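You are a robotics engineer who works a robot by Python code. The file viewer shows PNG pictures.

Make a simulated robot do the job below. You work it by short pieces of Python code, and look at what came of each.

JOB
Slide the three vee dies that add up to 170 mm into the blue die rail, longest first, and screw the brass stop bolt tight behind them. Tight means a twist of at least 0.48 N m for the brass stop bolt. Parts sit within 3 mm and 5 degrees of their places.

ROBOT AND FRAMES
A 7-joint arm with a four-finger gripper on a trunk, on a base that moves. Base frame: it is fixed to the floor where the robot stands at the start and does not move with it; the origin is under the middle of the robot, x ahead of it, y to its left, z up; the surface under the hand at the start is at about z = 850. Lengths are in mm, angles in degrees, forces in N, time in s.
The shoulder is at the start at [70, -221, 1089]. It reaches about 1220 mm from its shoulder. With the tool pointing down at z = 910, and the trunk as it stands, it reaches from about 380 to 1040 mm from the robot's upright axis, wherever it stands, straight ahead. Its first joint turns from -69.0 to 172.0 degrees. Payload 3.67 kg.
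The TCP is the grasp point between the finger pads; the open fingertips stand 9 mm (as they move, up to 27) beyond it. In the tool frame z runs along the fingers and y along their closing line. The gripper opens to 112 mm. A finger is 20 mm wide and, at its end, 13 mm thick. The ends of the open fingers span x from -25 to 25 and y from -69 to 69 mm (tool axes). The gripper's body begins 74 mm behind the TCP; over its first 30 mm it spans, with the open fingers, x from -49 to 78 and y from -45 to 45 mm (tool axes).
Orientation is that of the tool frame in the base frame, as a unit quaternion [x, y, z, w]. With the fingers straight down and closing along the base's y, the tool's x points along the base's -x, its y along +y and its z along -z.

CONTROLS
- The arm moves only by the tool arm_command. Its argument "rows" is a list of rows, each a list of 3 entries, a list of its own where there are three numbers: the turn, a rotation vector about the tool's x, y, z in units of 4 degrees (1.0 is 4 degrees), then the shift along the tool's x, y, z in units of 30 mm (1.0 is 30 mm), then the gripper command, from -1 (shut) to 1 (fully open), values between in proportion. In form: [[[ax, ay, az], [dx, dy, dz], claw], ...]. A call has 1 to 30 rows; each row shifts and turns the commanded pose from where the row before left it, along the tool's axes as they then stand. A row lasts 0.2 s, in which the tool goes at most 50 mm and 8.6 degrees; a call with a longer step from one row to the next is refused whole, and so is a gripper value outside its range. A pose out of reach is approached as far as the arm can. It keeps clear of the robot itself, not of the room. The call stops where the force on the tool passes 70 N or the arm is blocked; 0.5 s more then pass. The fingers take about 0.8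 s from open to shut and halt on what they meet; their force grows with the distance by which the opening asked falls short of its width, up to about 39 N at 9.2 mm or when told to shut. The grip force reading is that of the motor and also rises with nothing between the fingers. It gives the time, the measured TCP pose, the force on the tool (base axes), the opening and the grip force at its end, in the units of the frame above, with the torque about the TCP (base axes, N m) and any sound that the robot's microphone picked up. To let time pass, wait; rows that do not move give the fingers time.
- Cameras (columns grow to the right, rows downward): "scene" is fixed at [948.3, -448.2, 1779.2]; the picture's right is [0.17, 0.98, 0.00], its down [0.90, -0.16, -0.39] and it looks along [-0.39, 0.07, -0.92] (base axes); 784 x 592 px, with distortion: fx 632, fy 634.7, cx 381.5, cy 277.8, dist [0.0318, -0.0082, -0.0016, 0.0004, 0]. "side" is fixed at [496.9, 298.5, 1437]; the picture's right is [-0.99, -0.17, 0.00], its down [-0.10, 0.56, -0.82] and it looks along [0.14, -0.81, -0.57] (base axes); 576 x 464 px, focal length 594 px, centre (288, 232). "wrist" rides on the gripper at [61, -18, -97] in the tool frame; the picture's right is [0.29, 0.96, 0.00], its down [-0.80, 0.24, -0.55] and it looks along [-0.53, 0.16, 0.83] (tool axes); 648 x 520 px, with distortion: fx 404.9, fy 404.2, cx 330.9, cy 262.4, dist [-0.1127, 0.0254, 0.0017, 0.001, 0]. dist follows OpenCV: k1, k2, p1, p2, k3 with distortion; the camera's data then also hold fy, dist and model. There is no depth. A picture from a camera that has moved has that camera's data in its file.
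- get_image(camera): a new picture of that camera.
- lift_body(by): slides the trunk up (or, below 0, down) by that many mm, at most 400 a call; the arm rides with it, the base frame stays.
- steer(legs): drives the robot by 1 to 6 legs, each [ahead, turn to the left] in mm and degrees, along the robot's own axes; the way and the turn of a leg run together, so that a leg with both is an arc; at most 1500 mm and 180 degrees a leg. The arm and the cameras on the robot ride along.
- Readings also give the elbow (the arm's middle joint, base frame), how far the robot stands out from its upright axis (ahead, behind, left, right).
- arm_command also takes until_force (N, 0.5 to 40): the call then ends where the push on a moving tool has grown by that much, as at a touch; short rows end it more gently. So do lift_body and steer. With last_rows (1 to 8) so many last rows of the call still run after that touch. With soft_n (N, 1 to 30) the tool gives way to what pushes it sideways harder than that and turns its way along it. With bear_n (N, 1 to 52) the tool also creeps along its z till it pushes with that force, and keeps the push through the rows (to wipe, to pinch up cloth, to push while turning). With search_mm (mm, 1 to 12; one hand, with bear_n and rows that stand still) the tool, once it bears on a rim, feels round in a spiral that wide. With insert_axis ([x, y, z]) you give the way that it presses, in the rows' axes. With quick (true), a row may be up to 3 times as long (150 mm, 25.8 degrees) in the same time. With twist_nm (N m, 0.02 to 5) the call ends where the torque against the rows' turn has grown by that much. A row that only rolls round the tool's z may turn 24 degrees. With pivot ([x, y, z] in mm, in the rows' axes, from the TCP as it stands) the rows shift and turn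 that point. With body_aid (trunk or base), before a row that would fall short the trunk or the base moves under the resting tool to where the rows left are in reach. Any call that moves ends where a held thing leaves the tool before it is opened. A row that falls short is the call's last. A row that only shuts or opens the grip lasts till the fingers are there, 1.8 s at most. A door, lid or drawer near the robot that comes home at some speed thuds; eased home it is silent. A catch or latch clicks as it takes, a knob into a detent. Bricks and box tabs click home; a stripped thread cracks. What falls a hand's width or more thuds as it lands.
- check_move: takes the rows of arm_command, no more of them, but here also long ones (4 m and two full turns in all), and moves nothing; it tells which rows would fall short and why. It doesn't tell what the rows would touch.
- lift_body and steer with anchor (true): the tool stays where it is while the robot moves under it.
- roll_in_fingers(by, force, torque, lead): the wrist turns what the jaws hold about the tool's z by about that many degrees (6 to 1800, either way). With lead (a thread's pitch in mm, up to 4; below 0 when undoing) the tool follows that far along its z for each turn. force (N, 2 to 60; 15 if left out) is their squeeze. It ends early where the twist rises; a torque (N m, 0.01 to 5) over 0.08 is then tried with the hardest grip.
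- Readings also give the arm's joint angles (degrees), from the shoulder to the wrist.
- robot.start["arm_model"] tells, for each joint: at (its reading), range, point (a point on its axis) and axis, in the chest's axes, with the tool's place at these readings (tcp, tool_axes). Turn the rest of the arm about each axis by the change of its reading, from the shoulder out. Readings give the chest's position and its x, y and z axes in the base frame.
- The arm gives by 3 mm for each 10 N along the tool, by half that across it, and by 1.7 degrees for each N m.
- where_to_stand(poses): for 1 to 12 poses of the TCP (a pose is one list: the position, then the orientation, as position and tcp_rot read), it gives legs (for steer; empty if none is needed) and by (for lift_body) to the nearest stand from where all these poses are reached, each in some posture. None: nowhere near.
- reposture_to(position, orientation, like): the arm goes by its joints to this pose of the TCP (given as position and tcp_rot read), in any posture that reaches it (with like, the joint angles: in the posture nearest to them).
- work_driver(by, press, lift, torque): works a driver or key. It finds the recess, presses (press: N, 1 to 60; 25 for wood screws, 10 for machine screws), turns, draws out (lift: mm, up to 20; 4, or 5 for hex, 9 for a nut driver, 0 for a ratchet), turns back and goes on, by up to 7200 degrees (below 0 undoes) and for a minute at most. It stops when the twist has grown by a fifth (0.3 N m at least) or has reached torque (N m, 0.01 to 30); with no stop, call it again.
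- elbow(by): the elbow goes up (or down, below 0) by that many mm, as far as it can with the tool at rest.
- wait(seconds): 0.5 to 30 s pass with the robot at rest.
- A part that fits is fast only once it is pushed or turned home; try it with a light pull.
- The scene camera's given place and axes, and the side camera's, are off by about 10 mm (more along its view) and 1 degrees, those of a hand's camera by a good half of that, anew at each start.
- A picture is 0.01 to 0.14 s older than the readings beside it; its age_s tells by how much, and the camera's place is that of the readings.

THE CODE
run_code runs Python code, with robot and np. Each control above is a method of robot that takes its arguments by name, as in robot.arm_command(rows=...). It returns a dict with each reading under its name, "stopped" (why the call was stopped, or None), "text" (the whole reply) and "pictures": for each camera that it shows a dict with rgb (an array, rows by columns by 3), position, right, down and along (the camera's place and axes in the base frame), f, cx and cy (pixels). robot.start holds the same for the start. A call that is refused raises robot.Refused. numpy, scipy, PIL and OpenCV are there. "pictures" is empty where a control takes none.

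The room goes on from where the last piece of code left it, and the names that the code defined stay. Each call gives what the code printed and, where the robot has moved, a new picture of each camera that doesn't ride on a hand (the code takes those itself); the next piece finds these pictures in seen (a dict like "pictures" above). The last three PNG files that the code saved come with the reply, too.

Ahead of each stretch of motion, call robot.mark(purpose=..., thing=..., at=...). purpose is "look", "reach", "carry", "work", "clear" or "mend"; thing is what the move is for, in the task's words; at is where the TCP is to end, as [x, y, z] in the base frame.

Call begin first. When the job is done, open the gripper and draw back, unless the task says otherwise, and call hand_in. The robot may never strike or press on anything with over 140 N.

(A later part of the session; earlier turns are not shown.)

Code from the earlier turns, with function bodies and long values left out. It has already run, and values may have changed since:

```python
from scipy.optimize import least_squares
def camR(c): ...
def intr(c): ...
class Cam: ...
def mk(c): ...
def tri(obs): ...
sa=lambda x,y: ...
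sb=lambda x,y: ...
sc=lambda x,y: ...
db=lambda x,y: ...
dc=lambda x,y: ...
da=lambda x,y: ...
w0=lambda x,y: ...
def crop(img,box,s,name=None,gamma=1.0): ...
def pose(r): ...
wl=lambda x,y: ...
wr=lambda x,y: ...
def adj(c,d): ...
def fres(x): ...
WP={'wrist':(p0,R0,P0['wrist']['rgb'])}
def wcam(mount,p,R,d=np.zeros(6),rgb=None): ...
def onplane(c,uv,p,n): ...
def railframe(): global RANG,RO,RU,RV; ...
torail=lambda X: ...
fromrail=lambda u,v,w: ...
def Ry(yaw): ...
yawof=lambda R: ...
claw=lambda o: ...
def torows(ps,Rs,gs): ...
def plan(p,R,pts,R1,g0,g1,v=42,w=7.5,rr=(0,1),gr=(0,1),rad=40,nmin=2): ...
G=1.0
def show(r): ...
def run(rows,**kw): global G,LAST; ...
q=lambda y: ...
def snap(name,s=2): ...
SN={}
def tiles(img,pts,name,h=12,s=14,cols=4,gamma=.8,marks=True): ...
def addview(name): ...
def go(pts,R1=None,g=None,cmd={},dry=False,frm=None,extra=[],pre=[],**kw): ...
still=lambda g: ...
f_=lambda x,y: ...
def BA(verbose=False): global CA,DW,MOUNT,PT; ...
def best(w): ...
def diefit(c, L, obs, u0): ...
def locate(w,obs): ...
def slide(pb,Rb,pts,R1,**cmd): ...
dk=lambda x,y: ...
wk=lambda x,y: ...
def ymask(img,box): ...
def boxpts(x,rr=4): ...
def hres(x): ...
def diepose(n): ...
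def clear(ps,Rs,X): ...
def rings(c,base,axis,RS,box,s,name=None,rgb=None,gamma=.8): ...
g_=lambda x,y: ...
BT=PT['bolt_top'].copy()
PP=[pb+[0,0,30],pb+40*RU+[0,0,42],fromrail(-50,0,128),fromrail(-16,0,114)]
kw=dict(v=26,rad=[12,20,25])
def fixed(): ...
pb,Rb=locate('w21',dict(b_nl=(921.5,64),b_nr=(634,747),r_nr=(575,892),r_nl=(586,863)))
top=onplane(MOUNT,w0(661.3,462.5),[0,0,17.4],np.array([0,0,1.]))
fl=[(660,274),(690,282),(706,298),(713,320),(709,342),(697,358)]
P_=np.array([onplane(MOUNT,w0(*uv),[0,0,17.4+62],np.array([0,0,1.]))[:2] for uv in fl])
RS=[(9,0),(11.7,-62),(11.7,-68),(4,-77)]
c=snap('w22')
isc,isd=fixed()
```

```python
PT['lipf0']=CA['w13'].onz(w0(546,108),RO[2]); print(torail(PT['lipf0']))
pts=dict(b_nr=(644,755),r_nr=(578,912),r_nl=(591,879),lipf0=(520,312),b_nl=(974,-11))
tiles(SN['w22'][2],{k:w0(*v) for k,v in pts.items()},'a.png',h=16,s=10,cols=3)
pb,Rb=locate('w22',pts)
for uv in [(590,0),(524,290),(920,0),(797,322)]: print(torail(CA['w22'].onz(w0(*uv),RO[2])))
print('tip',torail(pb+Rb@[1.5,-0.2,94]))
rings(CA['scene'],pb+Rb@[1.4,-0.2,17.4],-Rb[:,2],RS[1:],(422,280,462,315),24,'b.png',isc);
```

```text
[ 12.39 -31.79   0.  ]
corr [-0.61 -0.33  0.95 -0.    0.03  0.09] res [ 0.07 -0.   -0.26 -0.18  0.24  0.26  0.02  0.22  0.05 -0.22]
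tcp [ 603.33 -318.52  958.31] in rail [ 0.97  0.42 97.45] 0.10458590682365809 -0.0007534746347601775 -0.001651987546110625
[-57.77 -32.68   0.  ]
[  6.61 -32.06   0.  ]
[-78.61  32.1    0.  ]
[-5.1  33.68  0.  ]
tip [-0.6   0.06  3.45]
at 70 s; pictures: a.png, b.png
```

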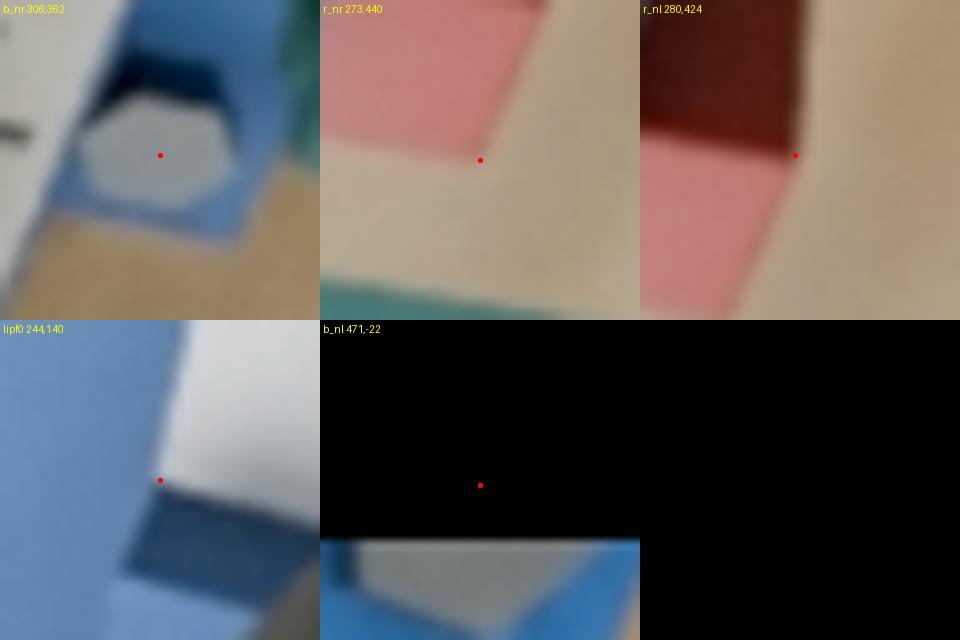

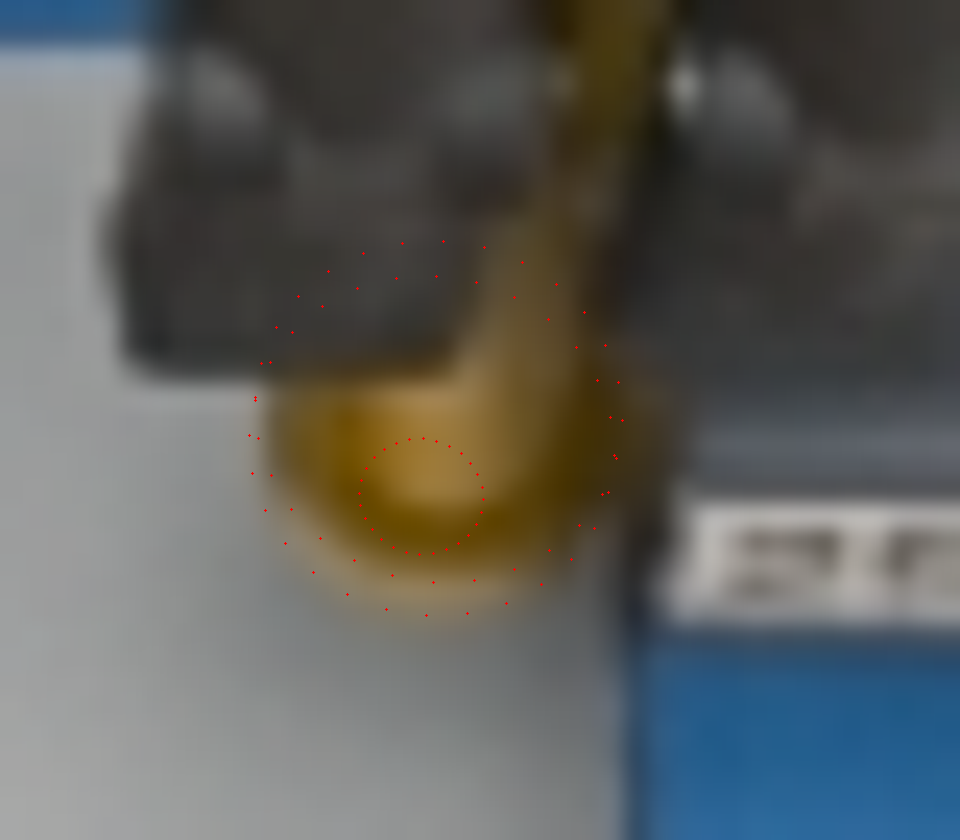

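```python
r=run([[[0,0,0],[-0.2/30,0,1.5/30],G]]+[[[0,0,0],[0,0,1.0/30],G]]*11,until_force=3)
print(r['text'])
c=snap('w23'); addview('w23'); print(torail(WP['w23'][0]))
for k in ['lipf0','b_nl','b_nr','r_nr','r_nl']: print(k,c.proj(PT[k])*2)
```

```text
t 72.2 p [ 604.1 -319.3  950. ] yaw 259.86 z [-0.0005, -0.0056, -1.0] F [-1.1, -0.9, -2.3] T [0.0, 0.03, 0.01] open 15.6 gf 36.8 J [155.0, -2.9, -13.8, 122.3, 14.1, -34.7, -103.0] stop stopped in row 7: the force on the tool changed by as much as was asked; the commanded pose now lies on the row's line, as far along as the tool got 
clock: 72.2
position: [604.1, -319.3, 950.0]
tcp_rot: [-0.642, 0.767, -0.002, -0.002]
contact_force: [-1.1, -0.9, -2.3]
wrist_torque: [0.0, 0.03, 0.01]
opening: 15.6
gripper_force: 36.8
joint angles: [155.0, -2.9, -13.8, 122.3, 14.1, -34.7, -103.0]
elbow: [323.9, -204.7, 1548.4]
joints allow a turn about the tool's z of: [50.0, -140.0]
trunk travel left (down, up): [-539.0, 301.0]
robot x, y, heading: [1.1, -1.8, 0.0]
stands out: [672.0, 280.0, 300.0, 407.0]
chest position: [0.3, -0.5, 1091.2]
chest axes: [[1.0, -0.0001, -0.0002], [0.0001, 1.0, 0.0005], [0.0002, -0.0005, 1.0]]
stops so far: 1, the hardest at 102 N
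stopped in row 7: the force on the tool changed by as much as was asked; the commanded pose now lies on the row's line, as far along as the tool got
w23 cam in tool [ 60.22 -18.54 -97.25] [-0.04  0.12 -0.17]
[ 0.57 -0.68 89.47]
lipf0 [517.13 329.59]
b_nl [987.52  -6.19]
b_nr [646.42 777.63]
r_nr [578.91 938.16]
r_nl [593.14 906.34]
at 72 s; pictures: scene, side, w.png
```

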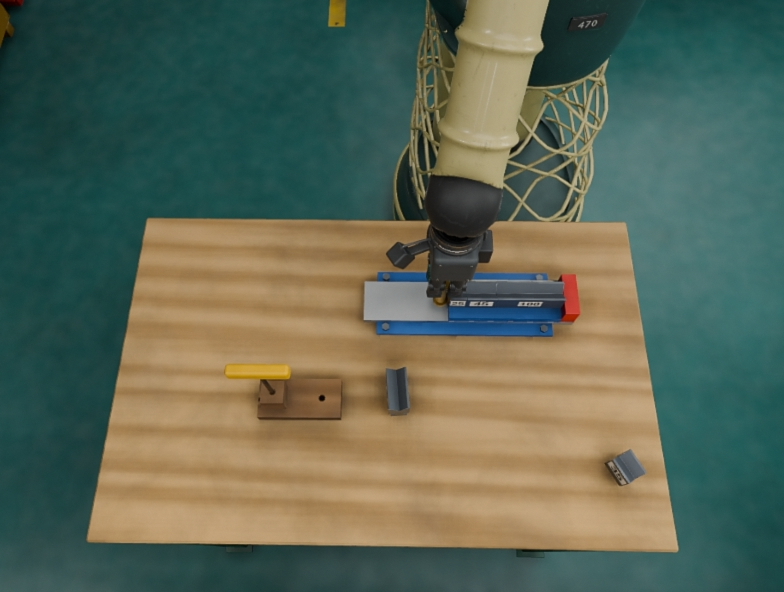

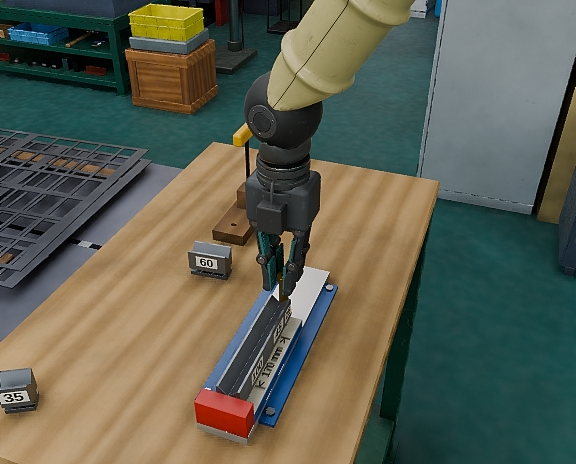

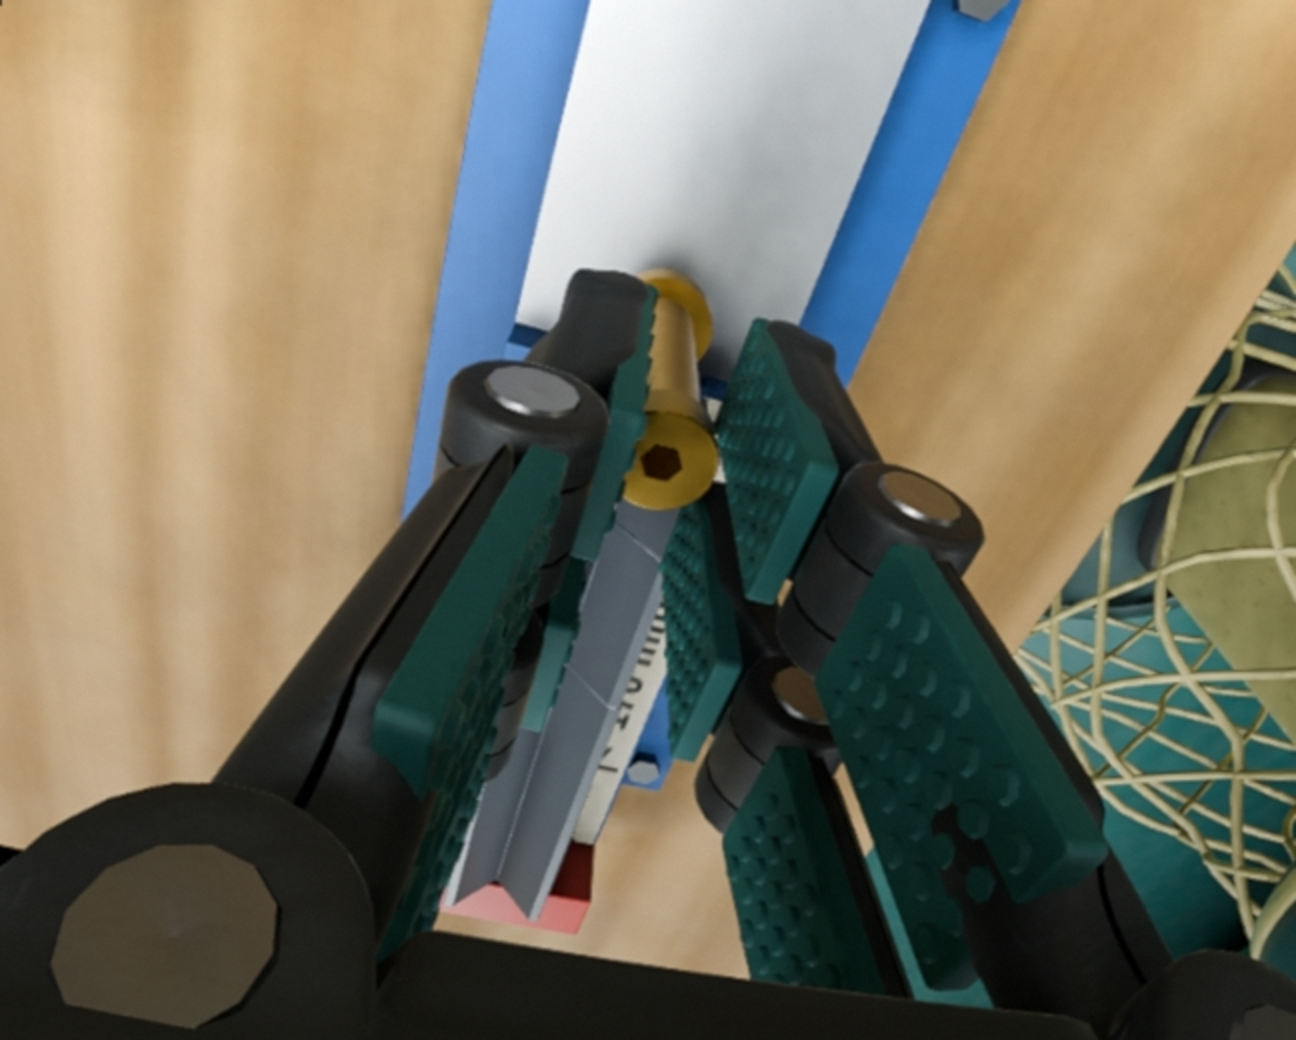

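```python
pts=dict(b_nr=(644,771),r_nr=(577,934),r_nl=(591,902),lipf0=(515.5,321),b_nl=(984,-9))
pb,Rb=locate('w23',pts); PB23=pb.copy()
print('tip',torail(pb+Rb@[1.0,-0.2,94]))
for n in (5,10,12):
    print(n*20,robot.check_move(rows=[[[0,0,5],[0,0,0],G]]*n)['text'])
print(-60,robot.check_move(rows=[[[0,0,-5],[0,0,0],G]]*3)['text'])
```

```text
corr [-0.6   0.85  1.24 -0.1   0.08  0.05] res [ 0.02  0.85 -0.3  -0.49 -0.16 -0.54  0.31  1.08  0.12 -0.66]
tcp [ 603.75 -318.26  951.58] in rail [ 1.3   0.05 90.72] 0.10239426846719368 -0.007298539644061344 0.0006492246250942281
tip [-0.38 -0.09 -3.27]
100 every row is in reach
200 every row is in reach
240 every row is in reach
-60 every row is in reach
at 72 s; pictures: scene, side
```

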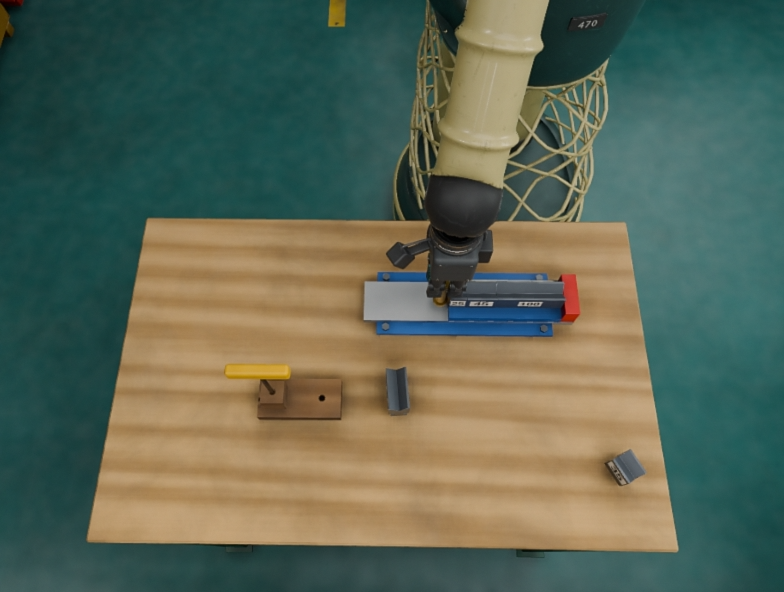

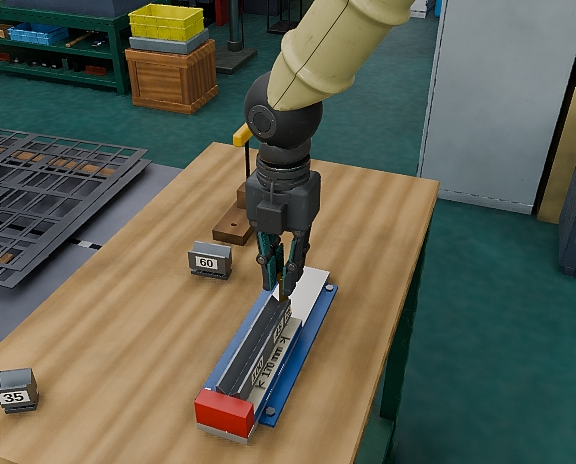

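```python
robot.mark(purpose='work',thing='brass stop bolt',at=fromrail(0,0,86).tolist())
rows=[[[0,0,a/4],[0,0,0],G] for a in [10,18]+[20]*9+[14,8]]
r=run(rows,bear_n=3,twist_nm=0.2,pivot=[0.9,0,0])
print(r['text'])
c=snap('w24'); addview('w24'); print(torail(WP['w24'][0]))
for k in ['pl_n','pl_f','b_nl','b_fl','lipf0']: print(k,c.proj(PT[k])*2)
```

```text
t 75.9 p [ 602.2 -318.8  949.8] yaw 29.66 z [0.0035, -0.0053, -1.0] F [1.9, 0.4, 1.4] T [-0.01, -0.09, 0.01] open 14.3 gf 23.2 J [150.5, -15.7, -23.3, 122.5, 38.6, -40.7, 105.2] stop None 
clock: 75.9
position: [602.2, -318.8, 949.8]
tcp_rot: [0.967, 0.256, 0.001, 0.003]
contact_force: [1.9, 0.4, 1.4]
wrist_torque: [-0.01, -0.09, 0.01]
opening: 14.3
gripper_force: 23.2
joint angles: [150.5, -15.7, -23.3, 122.5, 38.6, -40.7, 105.2]
elbow: [348.4, -95.9, 1513.8]
joints allow a turn about the tool's z of: [0.0, -360.0]
trunk travel left (down, up): [-539.0, 301.0]
robot x, y, heading: [1.1, -1.8, 0.0]
stands out: [672.0, 280.0, 300.0, 389.0]
chest position: [0.3, -0.7, 1091.3]
chest axes: [[1.0, 0.0001, -0.0003], [-0.0001, 1.0, 0.0001], [0.0003, -0.0001, 1.0]]
stops so far: 1, the hardest at 102 N
w24 cam in tool [ 62.01 -17.51 -94.69] [ 0.01  0.16 -0.14]
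[ 0.68  0.75 87.98]
pl_n [784.21 677.65]
pl_f [973.17 586.79]
b_nl [700.16 619.81]
b_fl [964.75 485.87]
lipf0 [755.27 192.28]
at 76 s; pictures: scene, side, w.png
```

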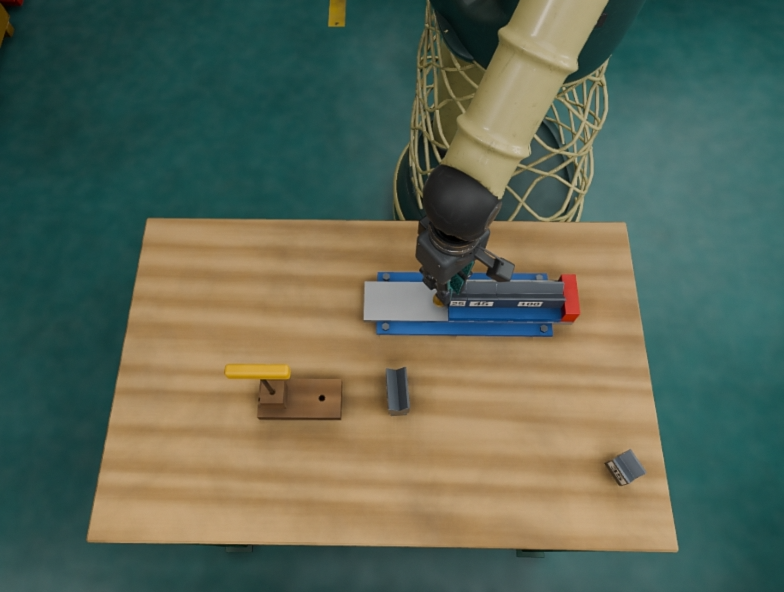

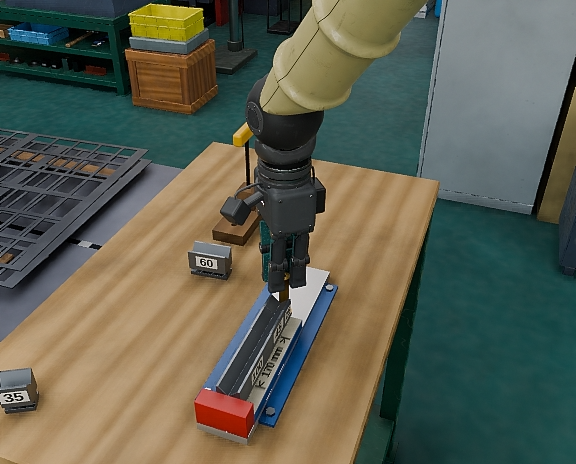

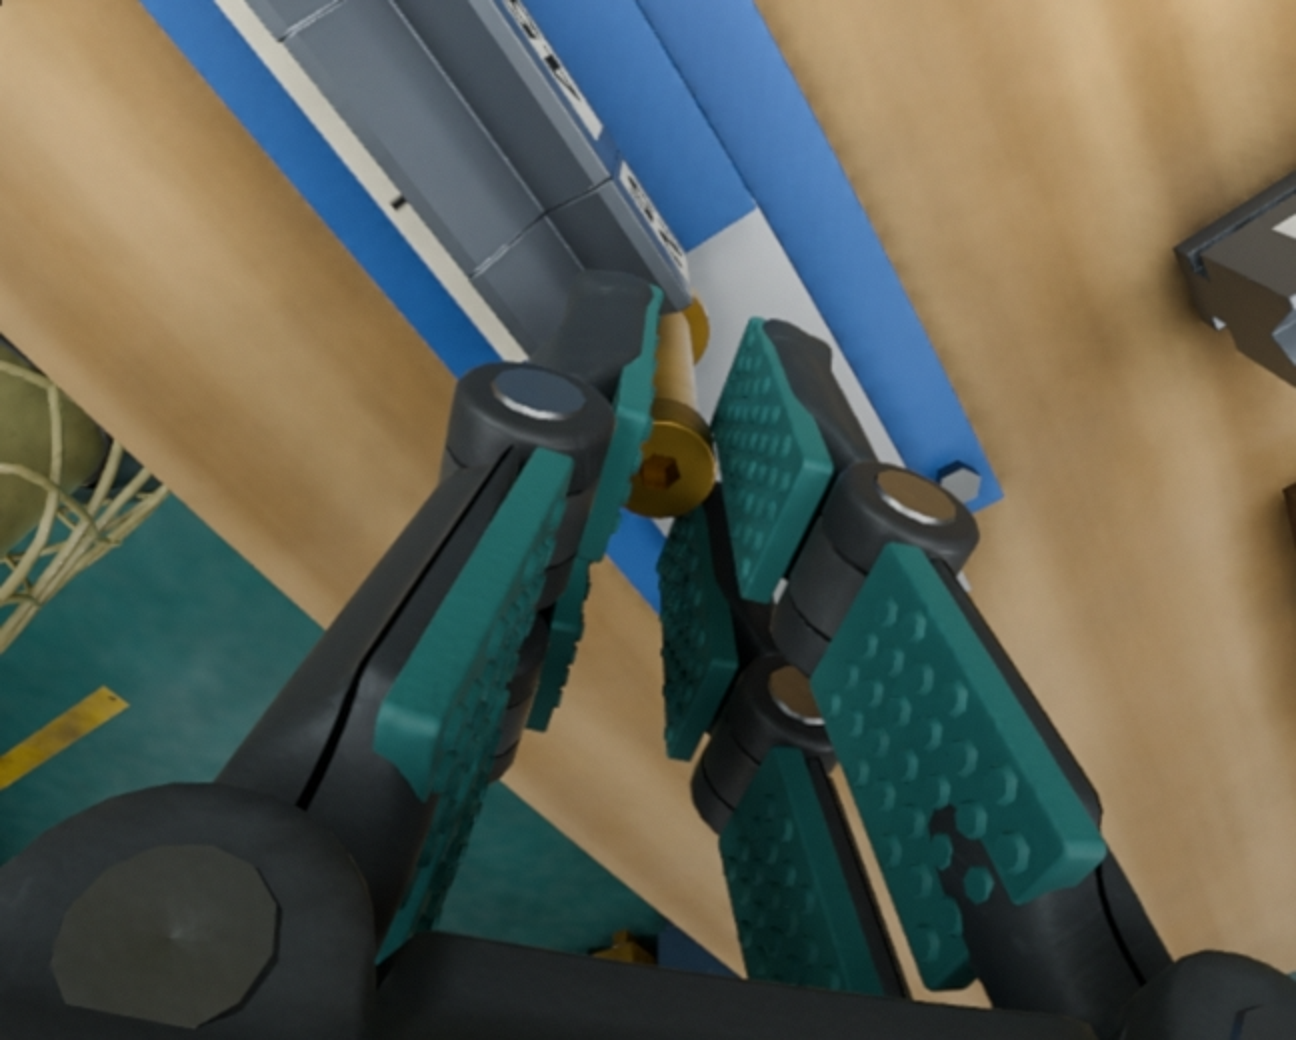

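```python
pb,Rb=locate('w24',dict(b_fl=(960.5,485),pl_f=(971,586)))
print('head in tool',onplane(MOUNT,w0(658,470),[0,0,17.4],np.array([0,0,1.])))
r=robot.roll_in_fingers(by=1800,force=15,torque=0.62,lead=1.25); LAST=r; show(r); print(r['text'])
c=snap('w25'); addview('w25'); print(torail(WP['w25'][0]))
```

```text
corr [-0.31 -0.83  0.71 -0.07 -0.   -0.07] res [ 0.49  0.08 -0.47  0.11]
tcp [ 602.64 -319.58  949.55] in rail [-0.19  0.91 88.69] -230.23176174954085 -0.0059447421661916015 -0.005006168111667676
head in tool [-0.27 -0.18 17.4 ]
t 151.8 p [ 603.1 -322.   942.9] yaw 128.05 z [-0.009, 0.0089, -0.9999] F [-0.2, -0.3, 0.1] T [0.03, -0.02, 0.03] open 22.4 gf 0.1 J [156.2, 10.7, -5.8, 122.0, -12.4, -34.3, 52.7] stop the twist at the wrist rose to the torque asked for 
clock: 151.8
position: [603.1, -322.0, 942.9]
tcp_rot: [0.438, 0.899, 0.002, -0.006]
contact_force: [-0.2, -0.3, 0.1]
mean force: [-0.31, 0.5, -0.37]
wrist_torque: [0.03, -0.02, 0.03]
opening: 22.4
gripper_force: 0.1
joint angles: [156.2, 10.7, -5.8, 122.0, -12.4, -34.3, 52.7]
elbow: [309.2, -321.2, 1543.7]
the upper arm leant on something, up to 28 N
trunk travel left (down, up): [-539.0, 301.0]
robot x, y, heading: [1.1, -1.8, 0.0]
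stands out: [662.0, 280.0, 300.0, 391.0]
chest position: [0.3, -0.9, 1091.1]
chest axes: [[1.0, 0.0, -0.0002], [0.0, 1.0, 0.0003], [0.0002, -0.0003, 1.0]]
stops so far: 1, the hardest at 102 N
fingers rolled: 1205.0
strokes: 11
stopped: the twist at the wrist rose to the torque asked for
w25 cam in tool [ 61.49 -17.63 -96.81] [0.01 0.13 0.02]
[-2.03  0.18 82.15]
at 152 s; pictures: scene, side, w.png
```

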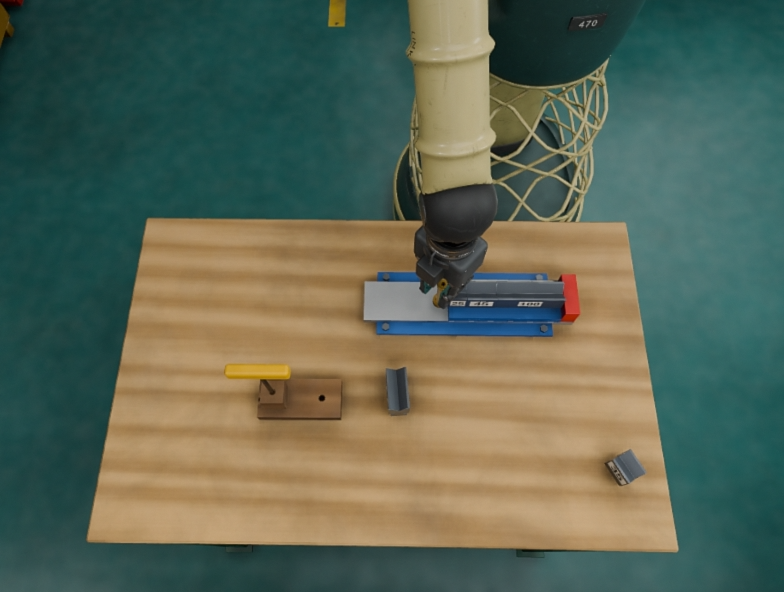

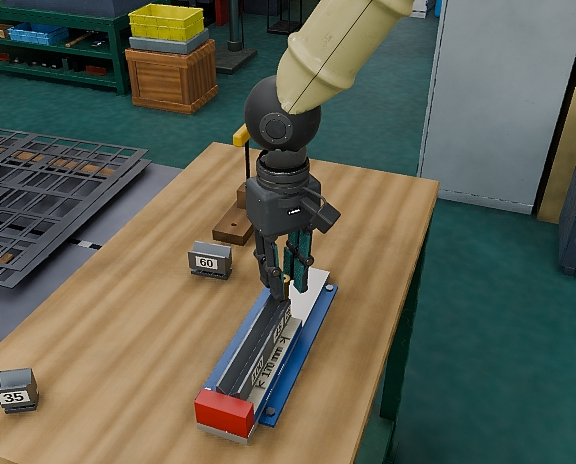

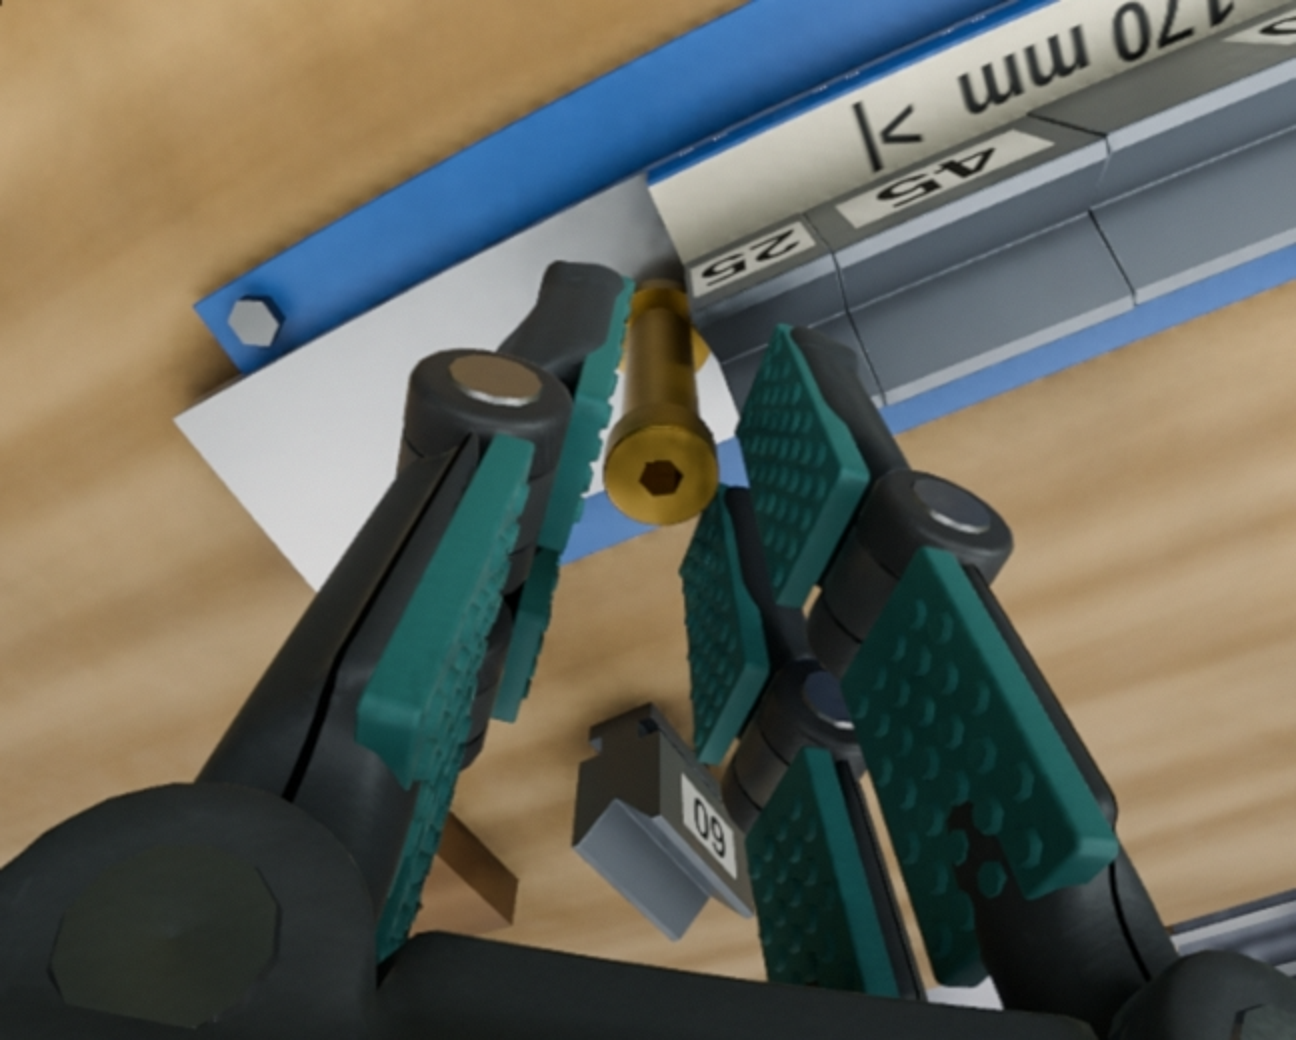

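```python
pb,Rb=locate('w25',dict(b_nl=(253,322),pl_n=(173,419),d60_nl=(573,846),d60_fl=(675,941),d60_fr=(752,917)))
isc,isd=fixed()
crop(isc,(420,265,470,315),18,'a.png',.7)
c=CA['w25']; v=c.ray(w0(661,477))
# height at which the head's ray passes over the hole
t=((RO-c.p)[:2]@v[:2])/(v[:2]@v[:2]); print('head over hole',torail(c.p+t*v))
rings(c,RO+[0,0,68],[0,0,1],RS[:3],(290,125,375,270),7,'b.png');
```

```text
corr [ 0.46  0.99 -0.83  0.05  0.06  0.15] res [ 0.2   0.46 -0.11 -0.4  -0.66  0.28  0.26  0.06  0.56 -0.6 ]
tcp [ 603.5  -320.53  942.18] in rail [-0.98 -0.1  81.32] -131.69539058727435 0.008711200164473102 0.011196424569489669
head over hole [-0.53  0.24 66.98]
at 152 s; pictures: a.png, b.png
```

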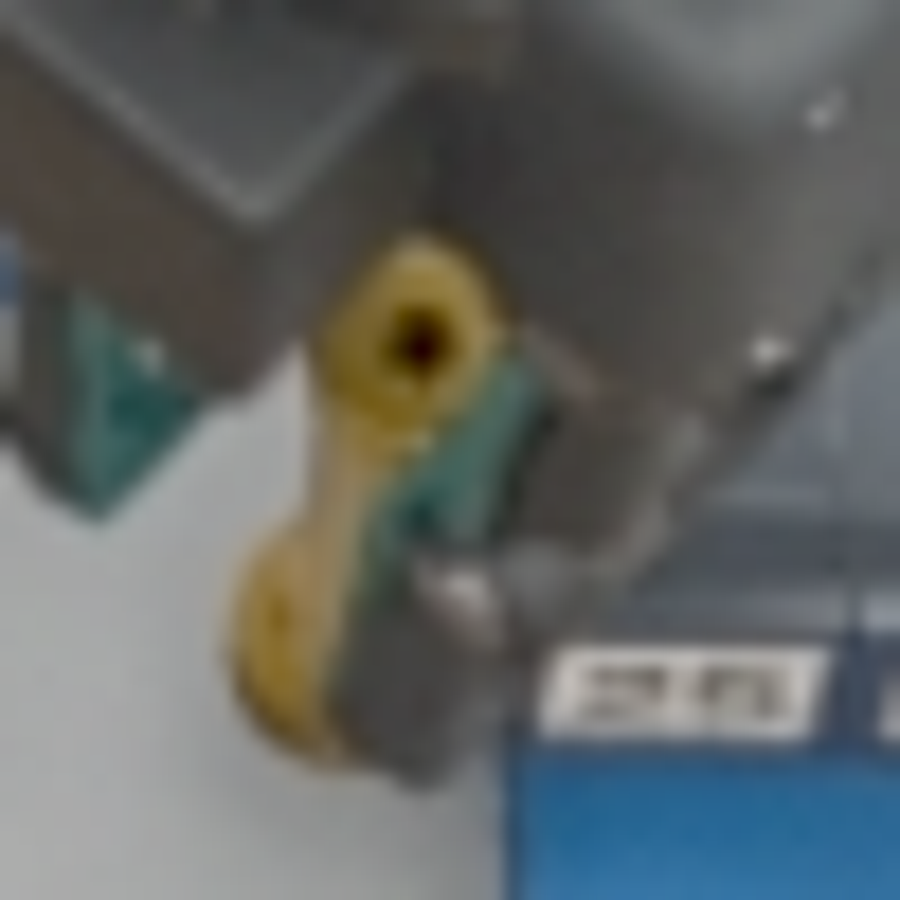

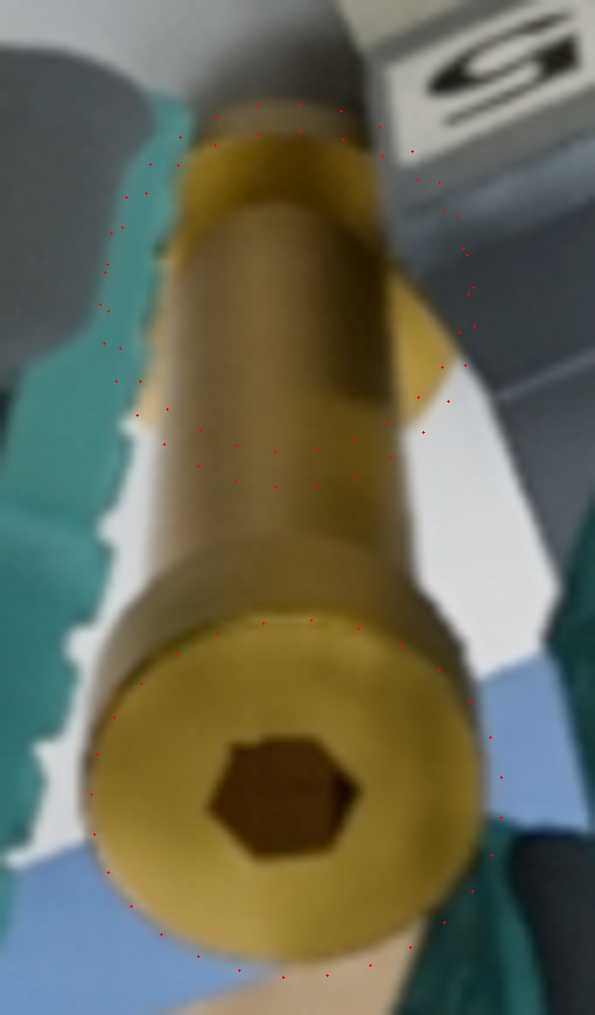

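```python
G=claw(26)
end=pb+[25,-10,140]
robot.mark(purpose='clear',thing='brass stop bolt',at=end.tolist())
r=go([pb+[0,0,70],end],None,1.0,frm=(pb,Rb),v=28,rad=30,gr=(0,.7)); print(r['text'])
c=snap('w26'); addview('w26')
isc,isd=fixed()
crop(isc,(350,255,590,350),5,'a.png',.8); crop(isd,(180,250,350,455),5,'b.png',.8)
```

```text
t 153.8 p [ 628.  -330.2 1083.9] yaw 128.05 z [-0.0046, 0.0134, -0.9999] F [-0.5, -0.4, 0.4] T [0.04, 0.0, -0.01] open 112.3 gf 0.0 J [165.6, 10.7, -5.2, 113.7, -10.7, -51.6, 50.9] stop None 
clock: 153.8
position: [628.0, -330.2, 1083.9]
tcp_rot: [0.438, 0.899, 0.005, -0.005]
contact_force: [-0.5, -0.4, 0.4]
wrist_torque: [0.04, 0.0, -0.01]
opening: 112.3
gripper_force: 0.0
joint angles: [165.6, 10.7, -5.2, 113.7, -10.7, -51.6, 50.9]
elbow: [231.6, -322.4, 1579.3]
joints allow a turn about the tool's z of: [110.0, -270.0]
trunk travel left (down, up): [-539.0, 301.0]
robot x, y, heading: [1.1, -1.8, 0.0]
stands out: [703.0, 280.0, 300.0, 396.0]
chest position: [0.1, -1.0, 1090.9]
chest axes: [[1.0, 0.0, -0.0001], [0.0, 1.0, 0.0004], [0.0001, -0.0004, 1.0]]
stops so far: 1, the hardest at 102 N
w26 cam in tool [ 60.91 -17.01 -95.57] [-0.13 -0.01  0.  ]
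at 154 s; pictures: scene, side, w.png, a.png, b.png
```

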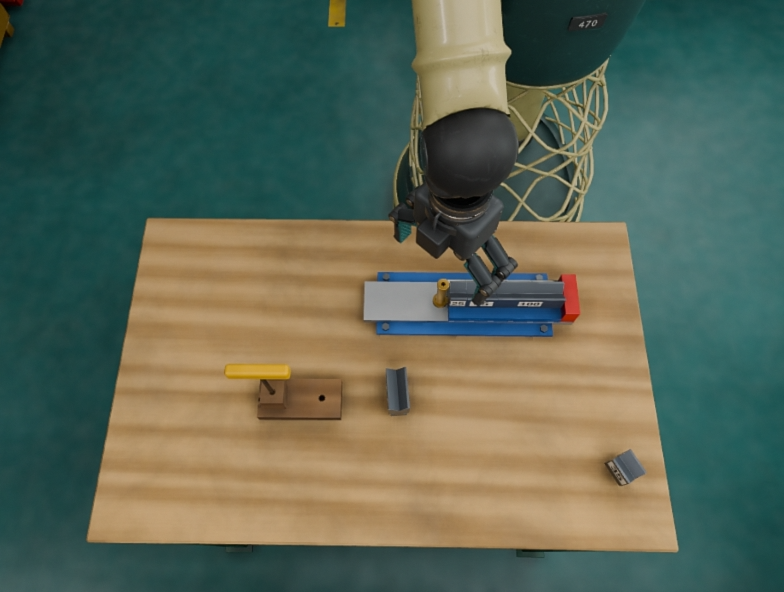

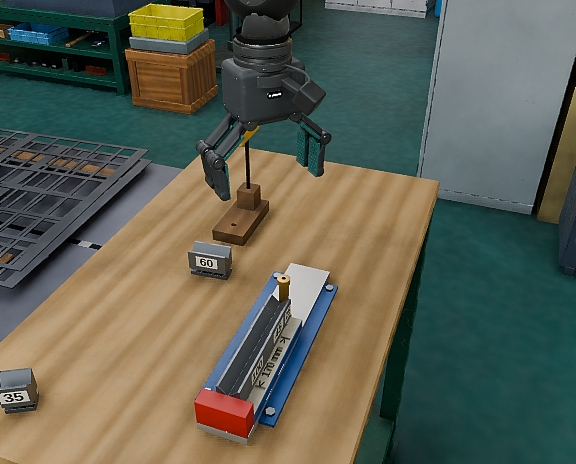

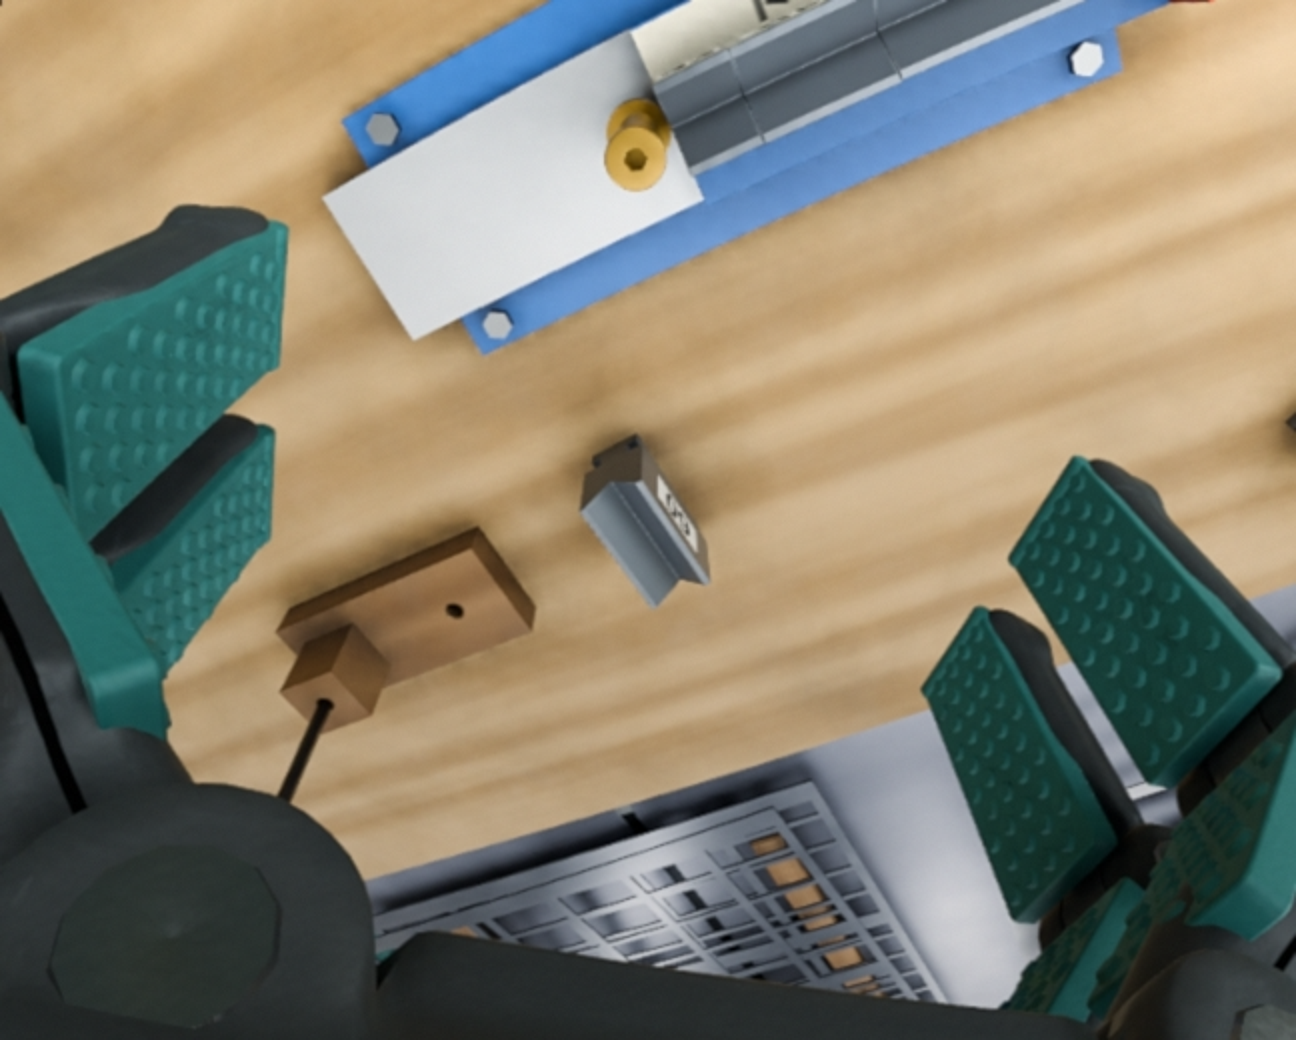

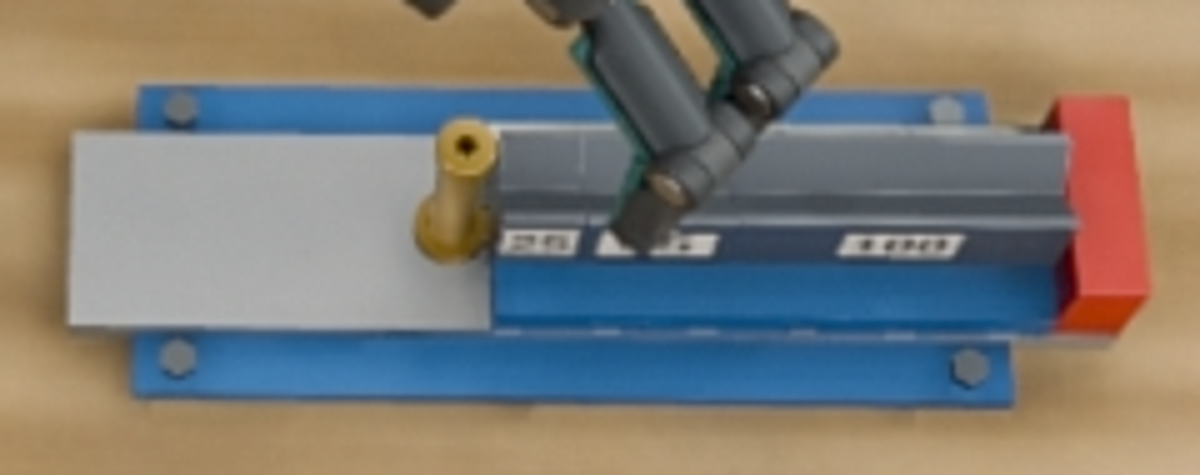

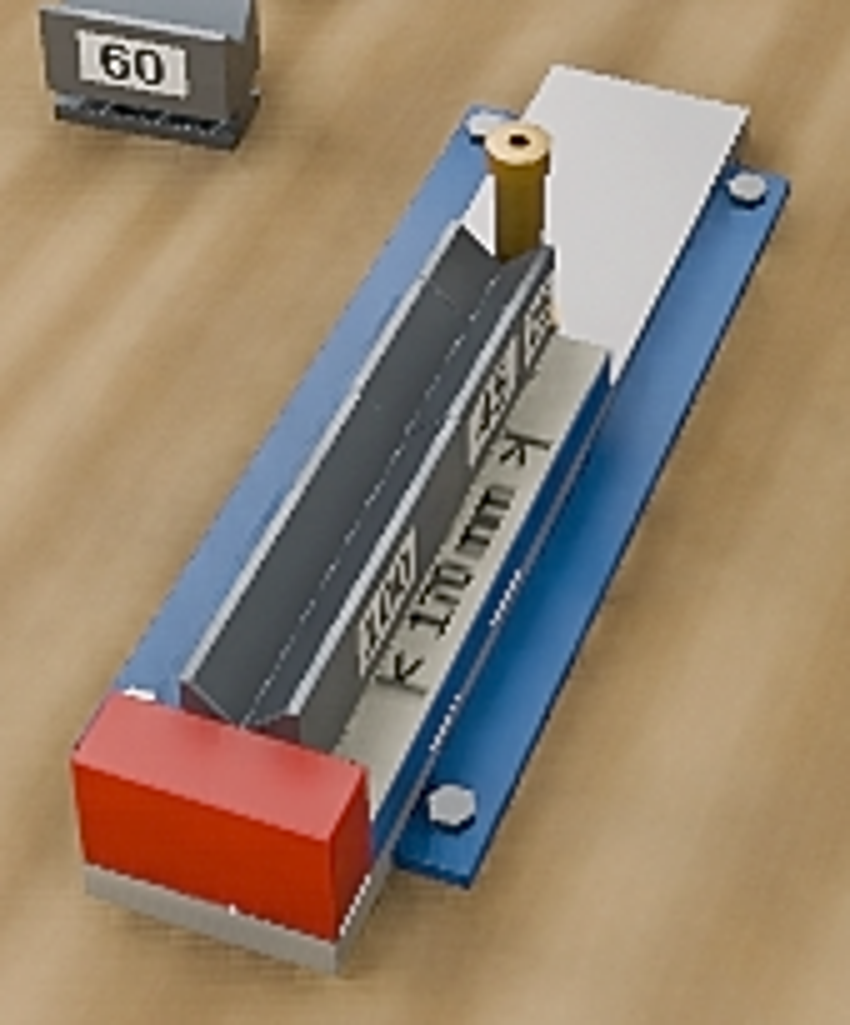

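```python
A_=lambda x,y:(350+x/5,255+y/5); B_=lambda x,y:(180+x/5,250+y/5)
X,e=tri([(CA['scene'],A_(467,146)),(CA['side'],B_(519,140))]); print('bolt head',torail(X),e)
X,e=tri([(CA['scene'],(321.7,398)),(CA['side'],(234.2,224.5))]); print('holder top',X,'bolt length over flange seat',BT[2]-X[2])
for uv in [(180,680),(299,713),(459,222),(553,246)]: print(torail(CA['side'].onz(B_(*uv),RO[2]+45.5)))
```

```text
bolt head [ 0.26  0.41 68.78] [array([-0.1, -0.1]), array([-0.1,  0.1])]
holder top [ 725.69 -519.48  868.71] bolt length over flange seat 68.07498156822066
[182.34 -13.81  45.5 ]
[181.59  15.47  45.5 ]
[ 12.03 -12.41  45.5 ]
[12.34 14.91 45.5 ]
at 154 s; pictures: none, as the robot has not moved
```

Request:
hand_in()

```text
Handed in.
```

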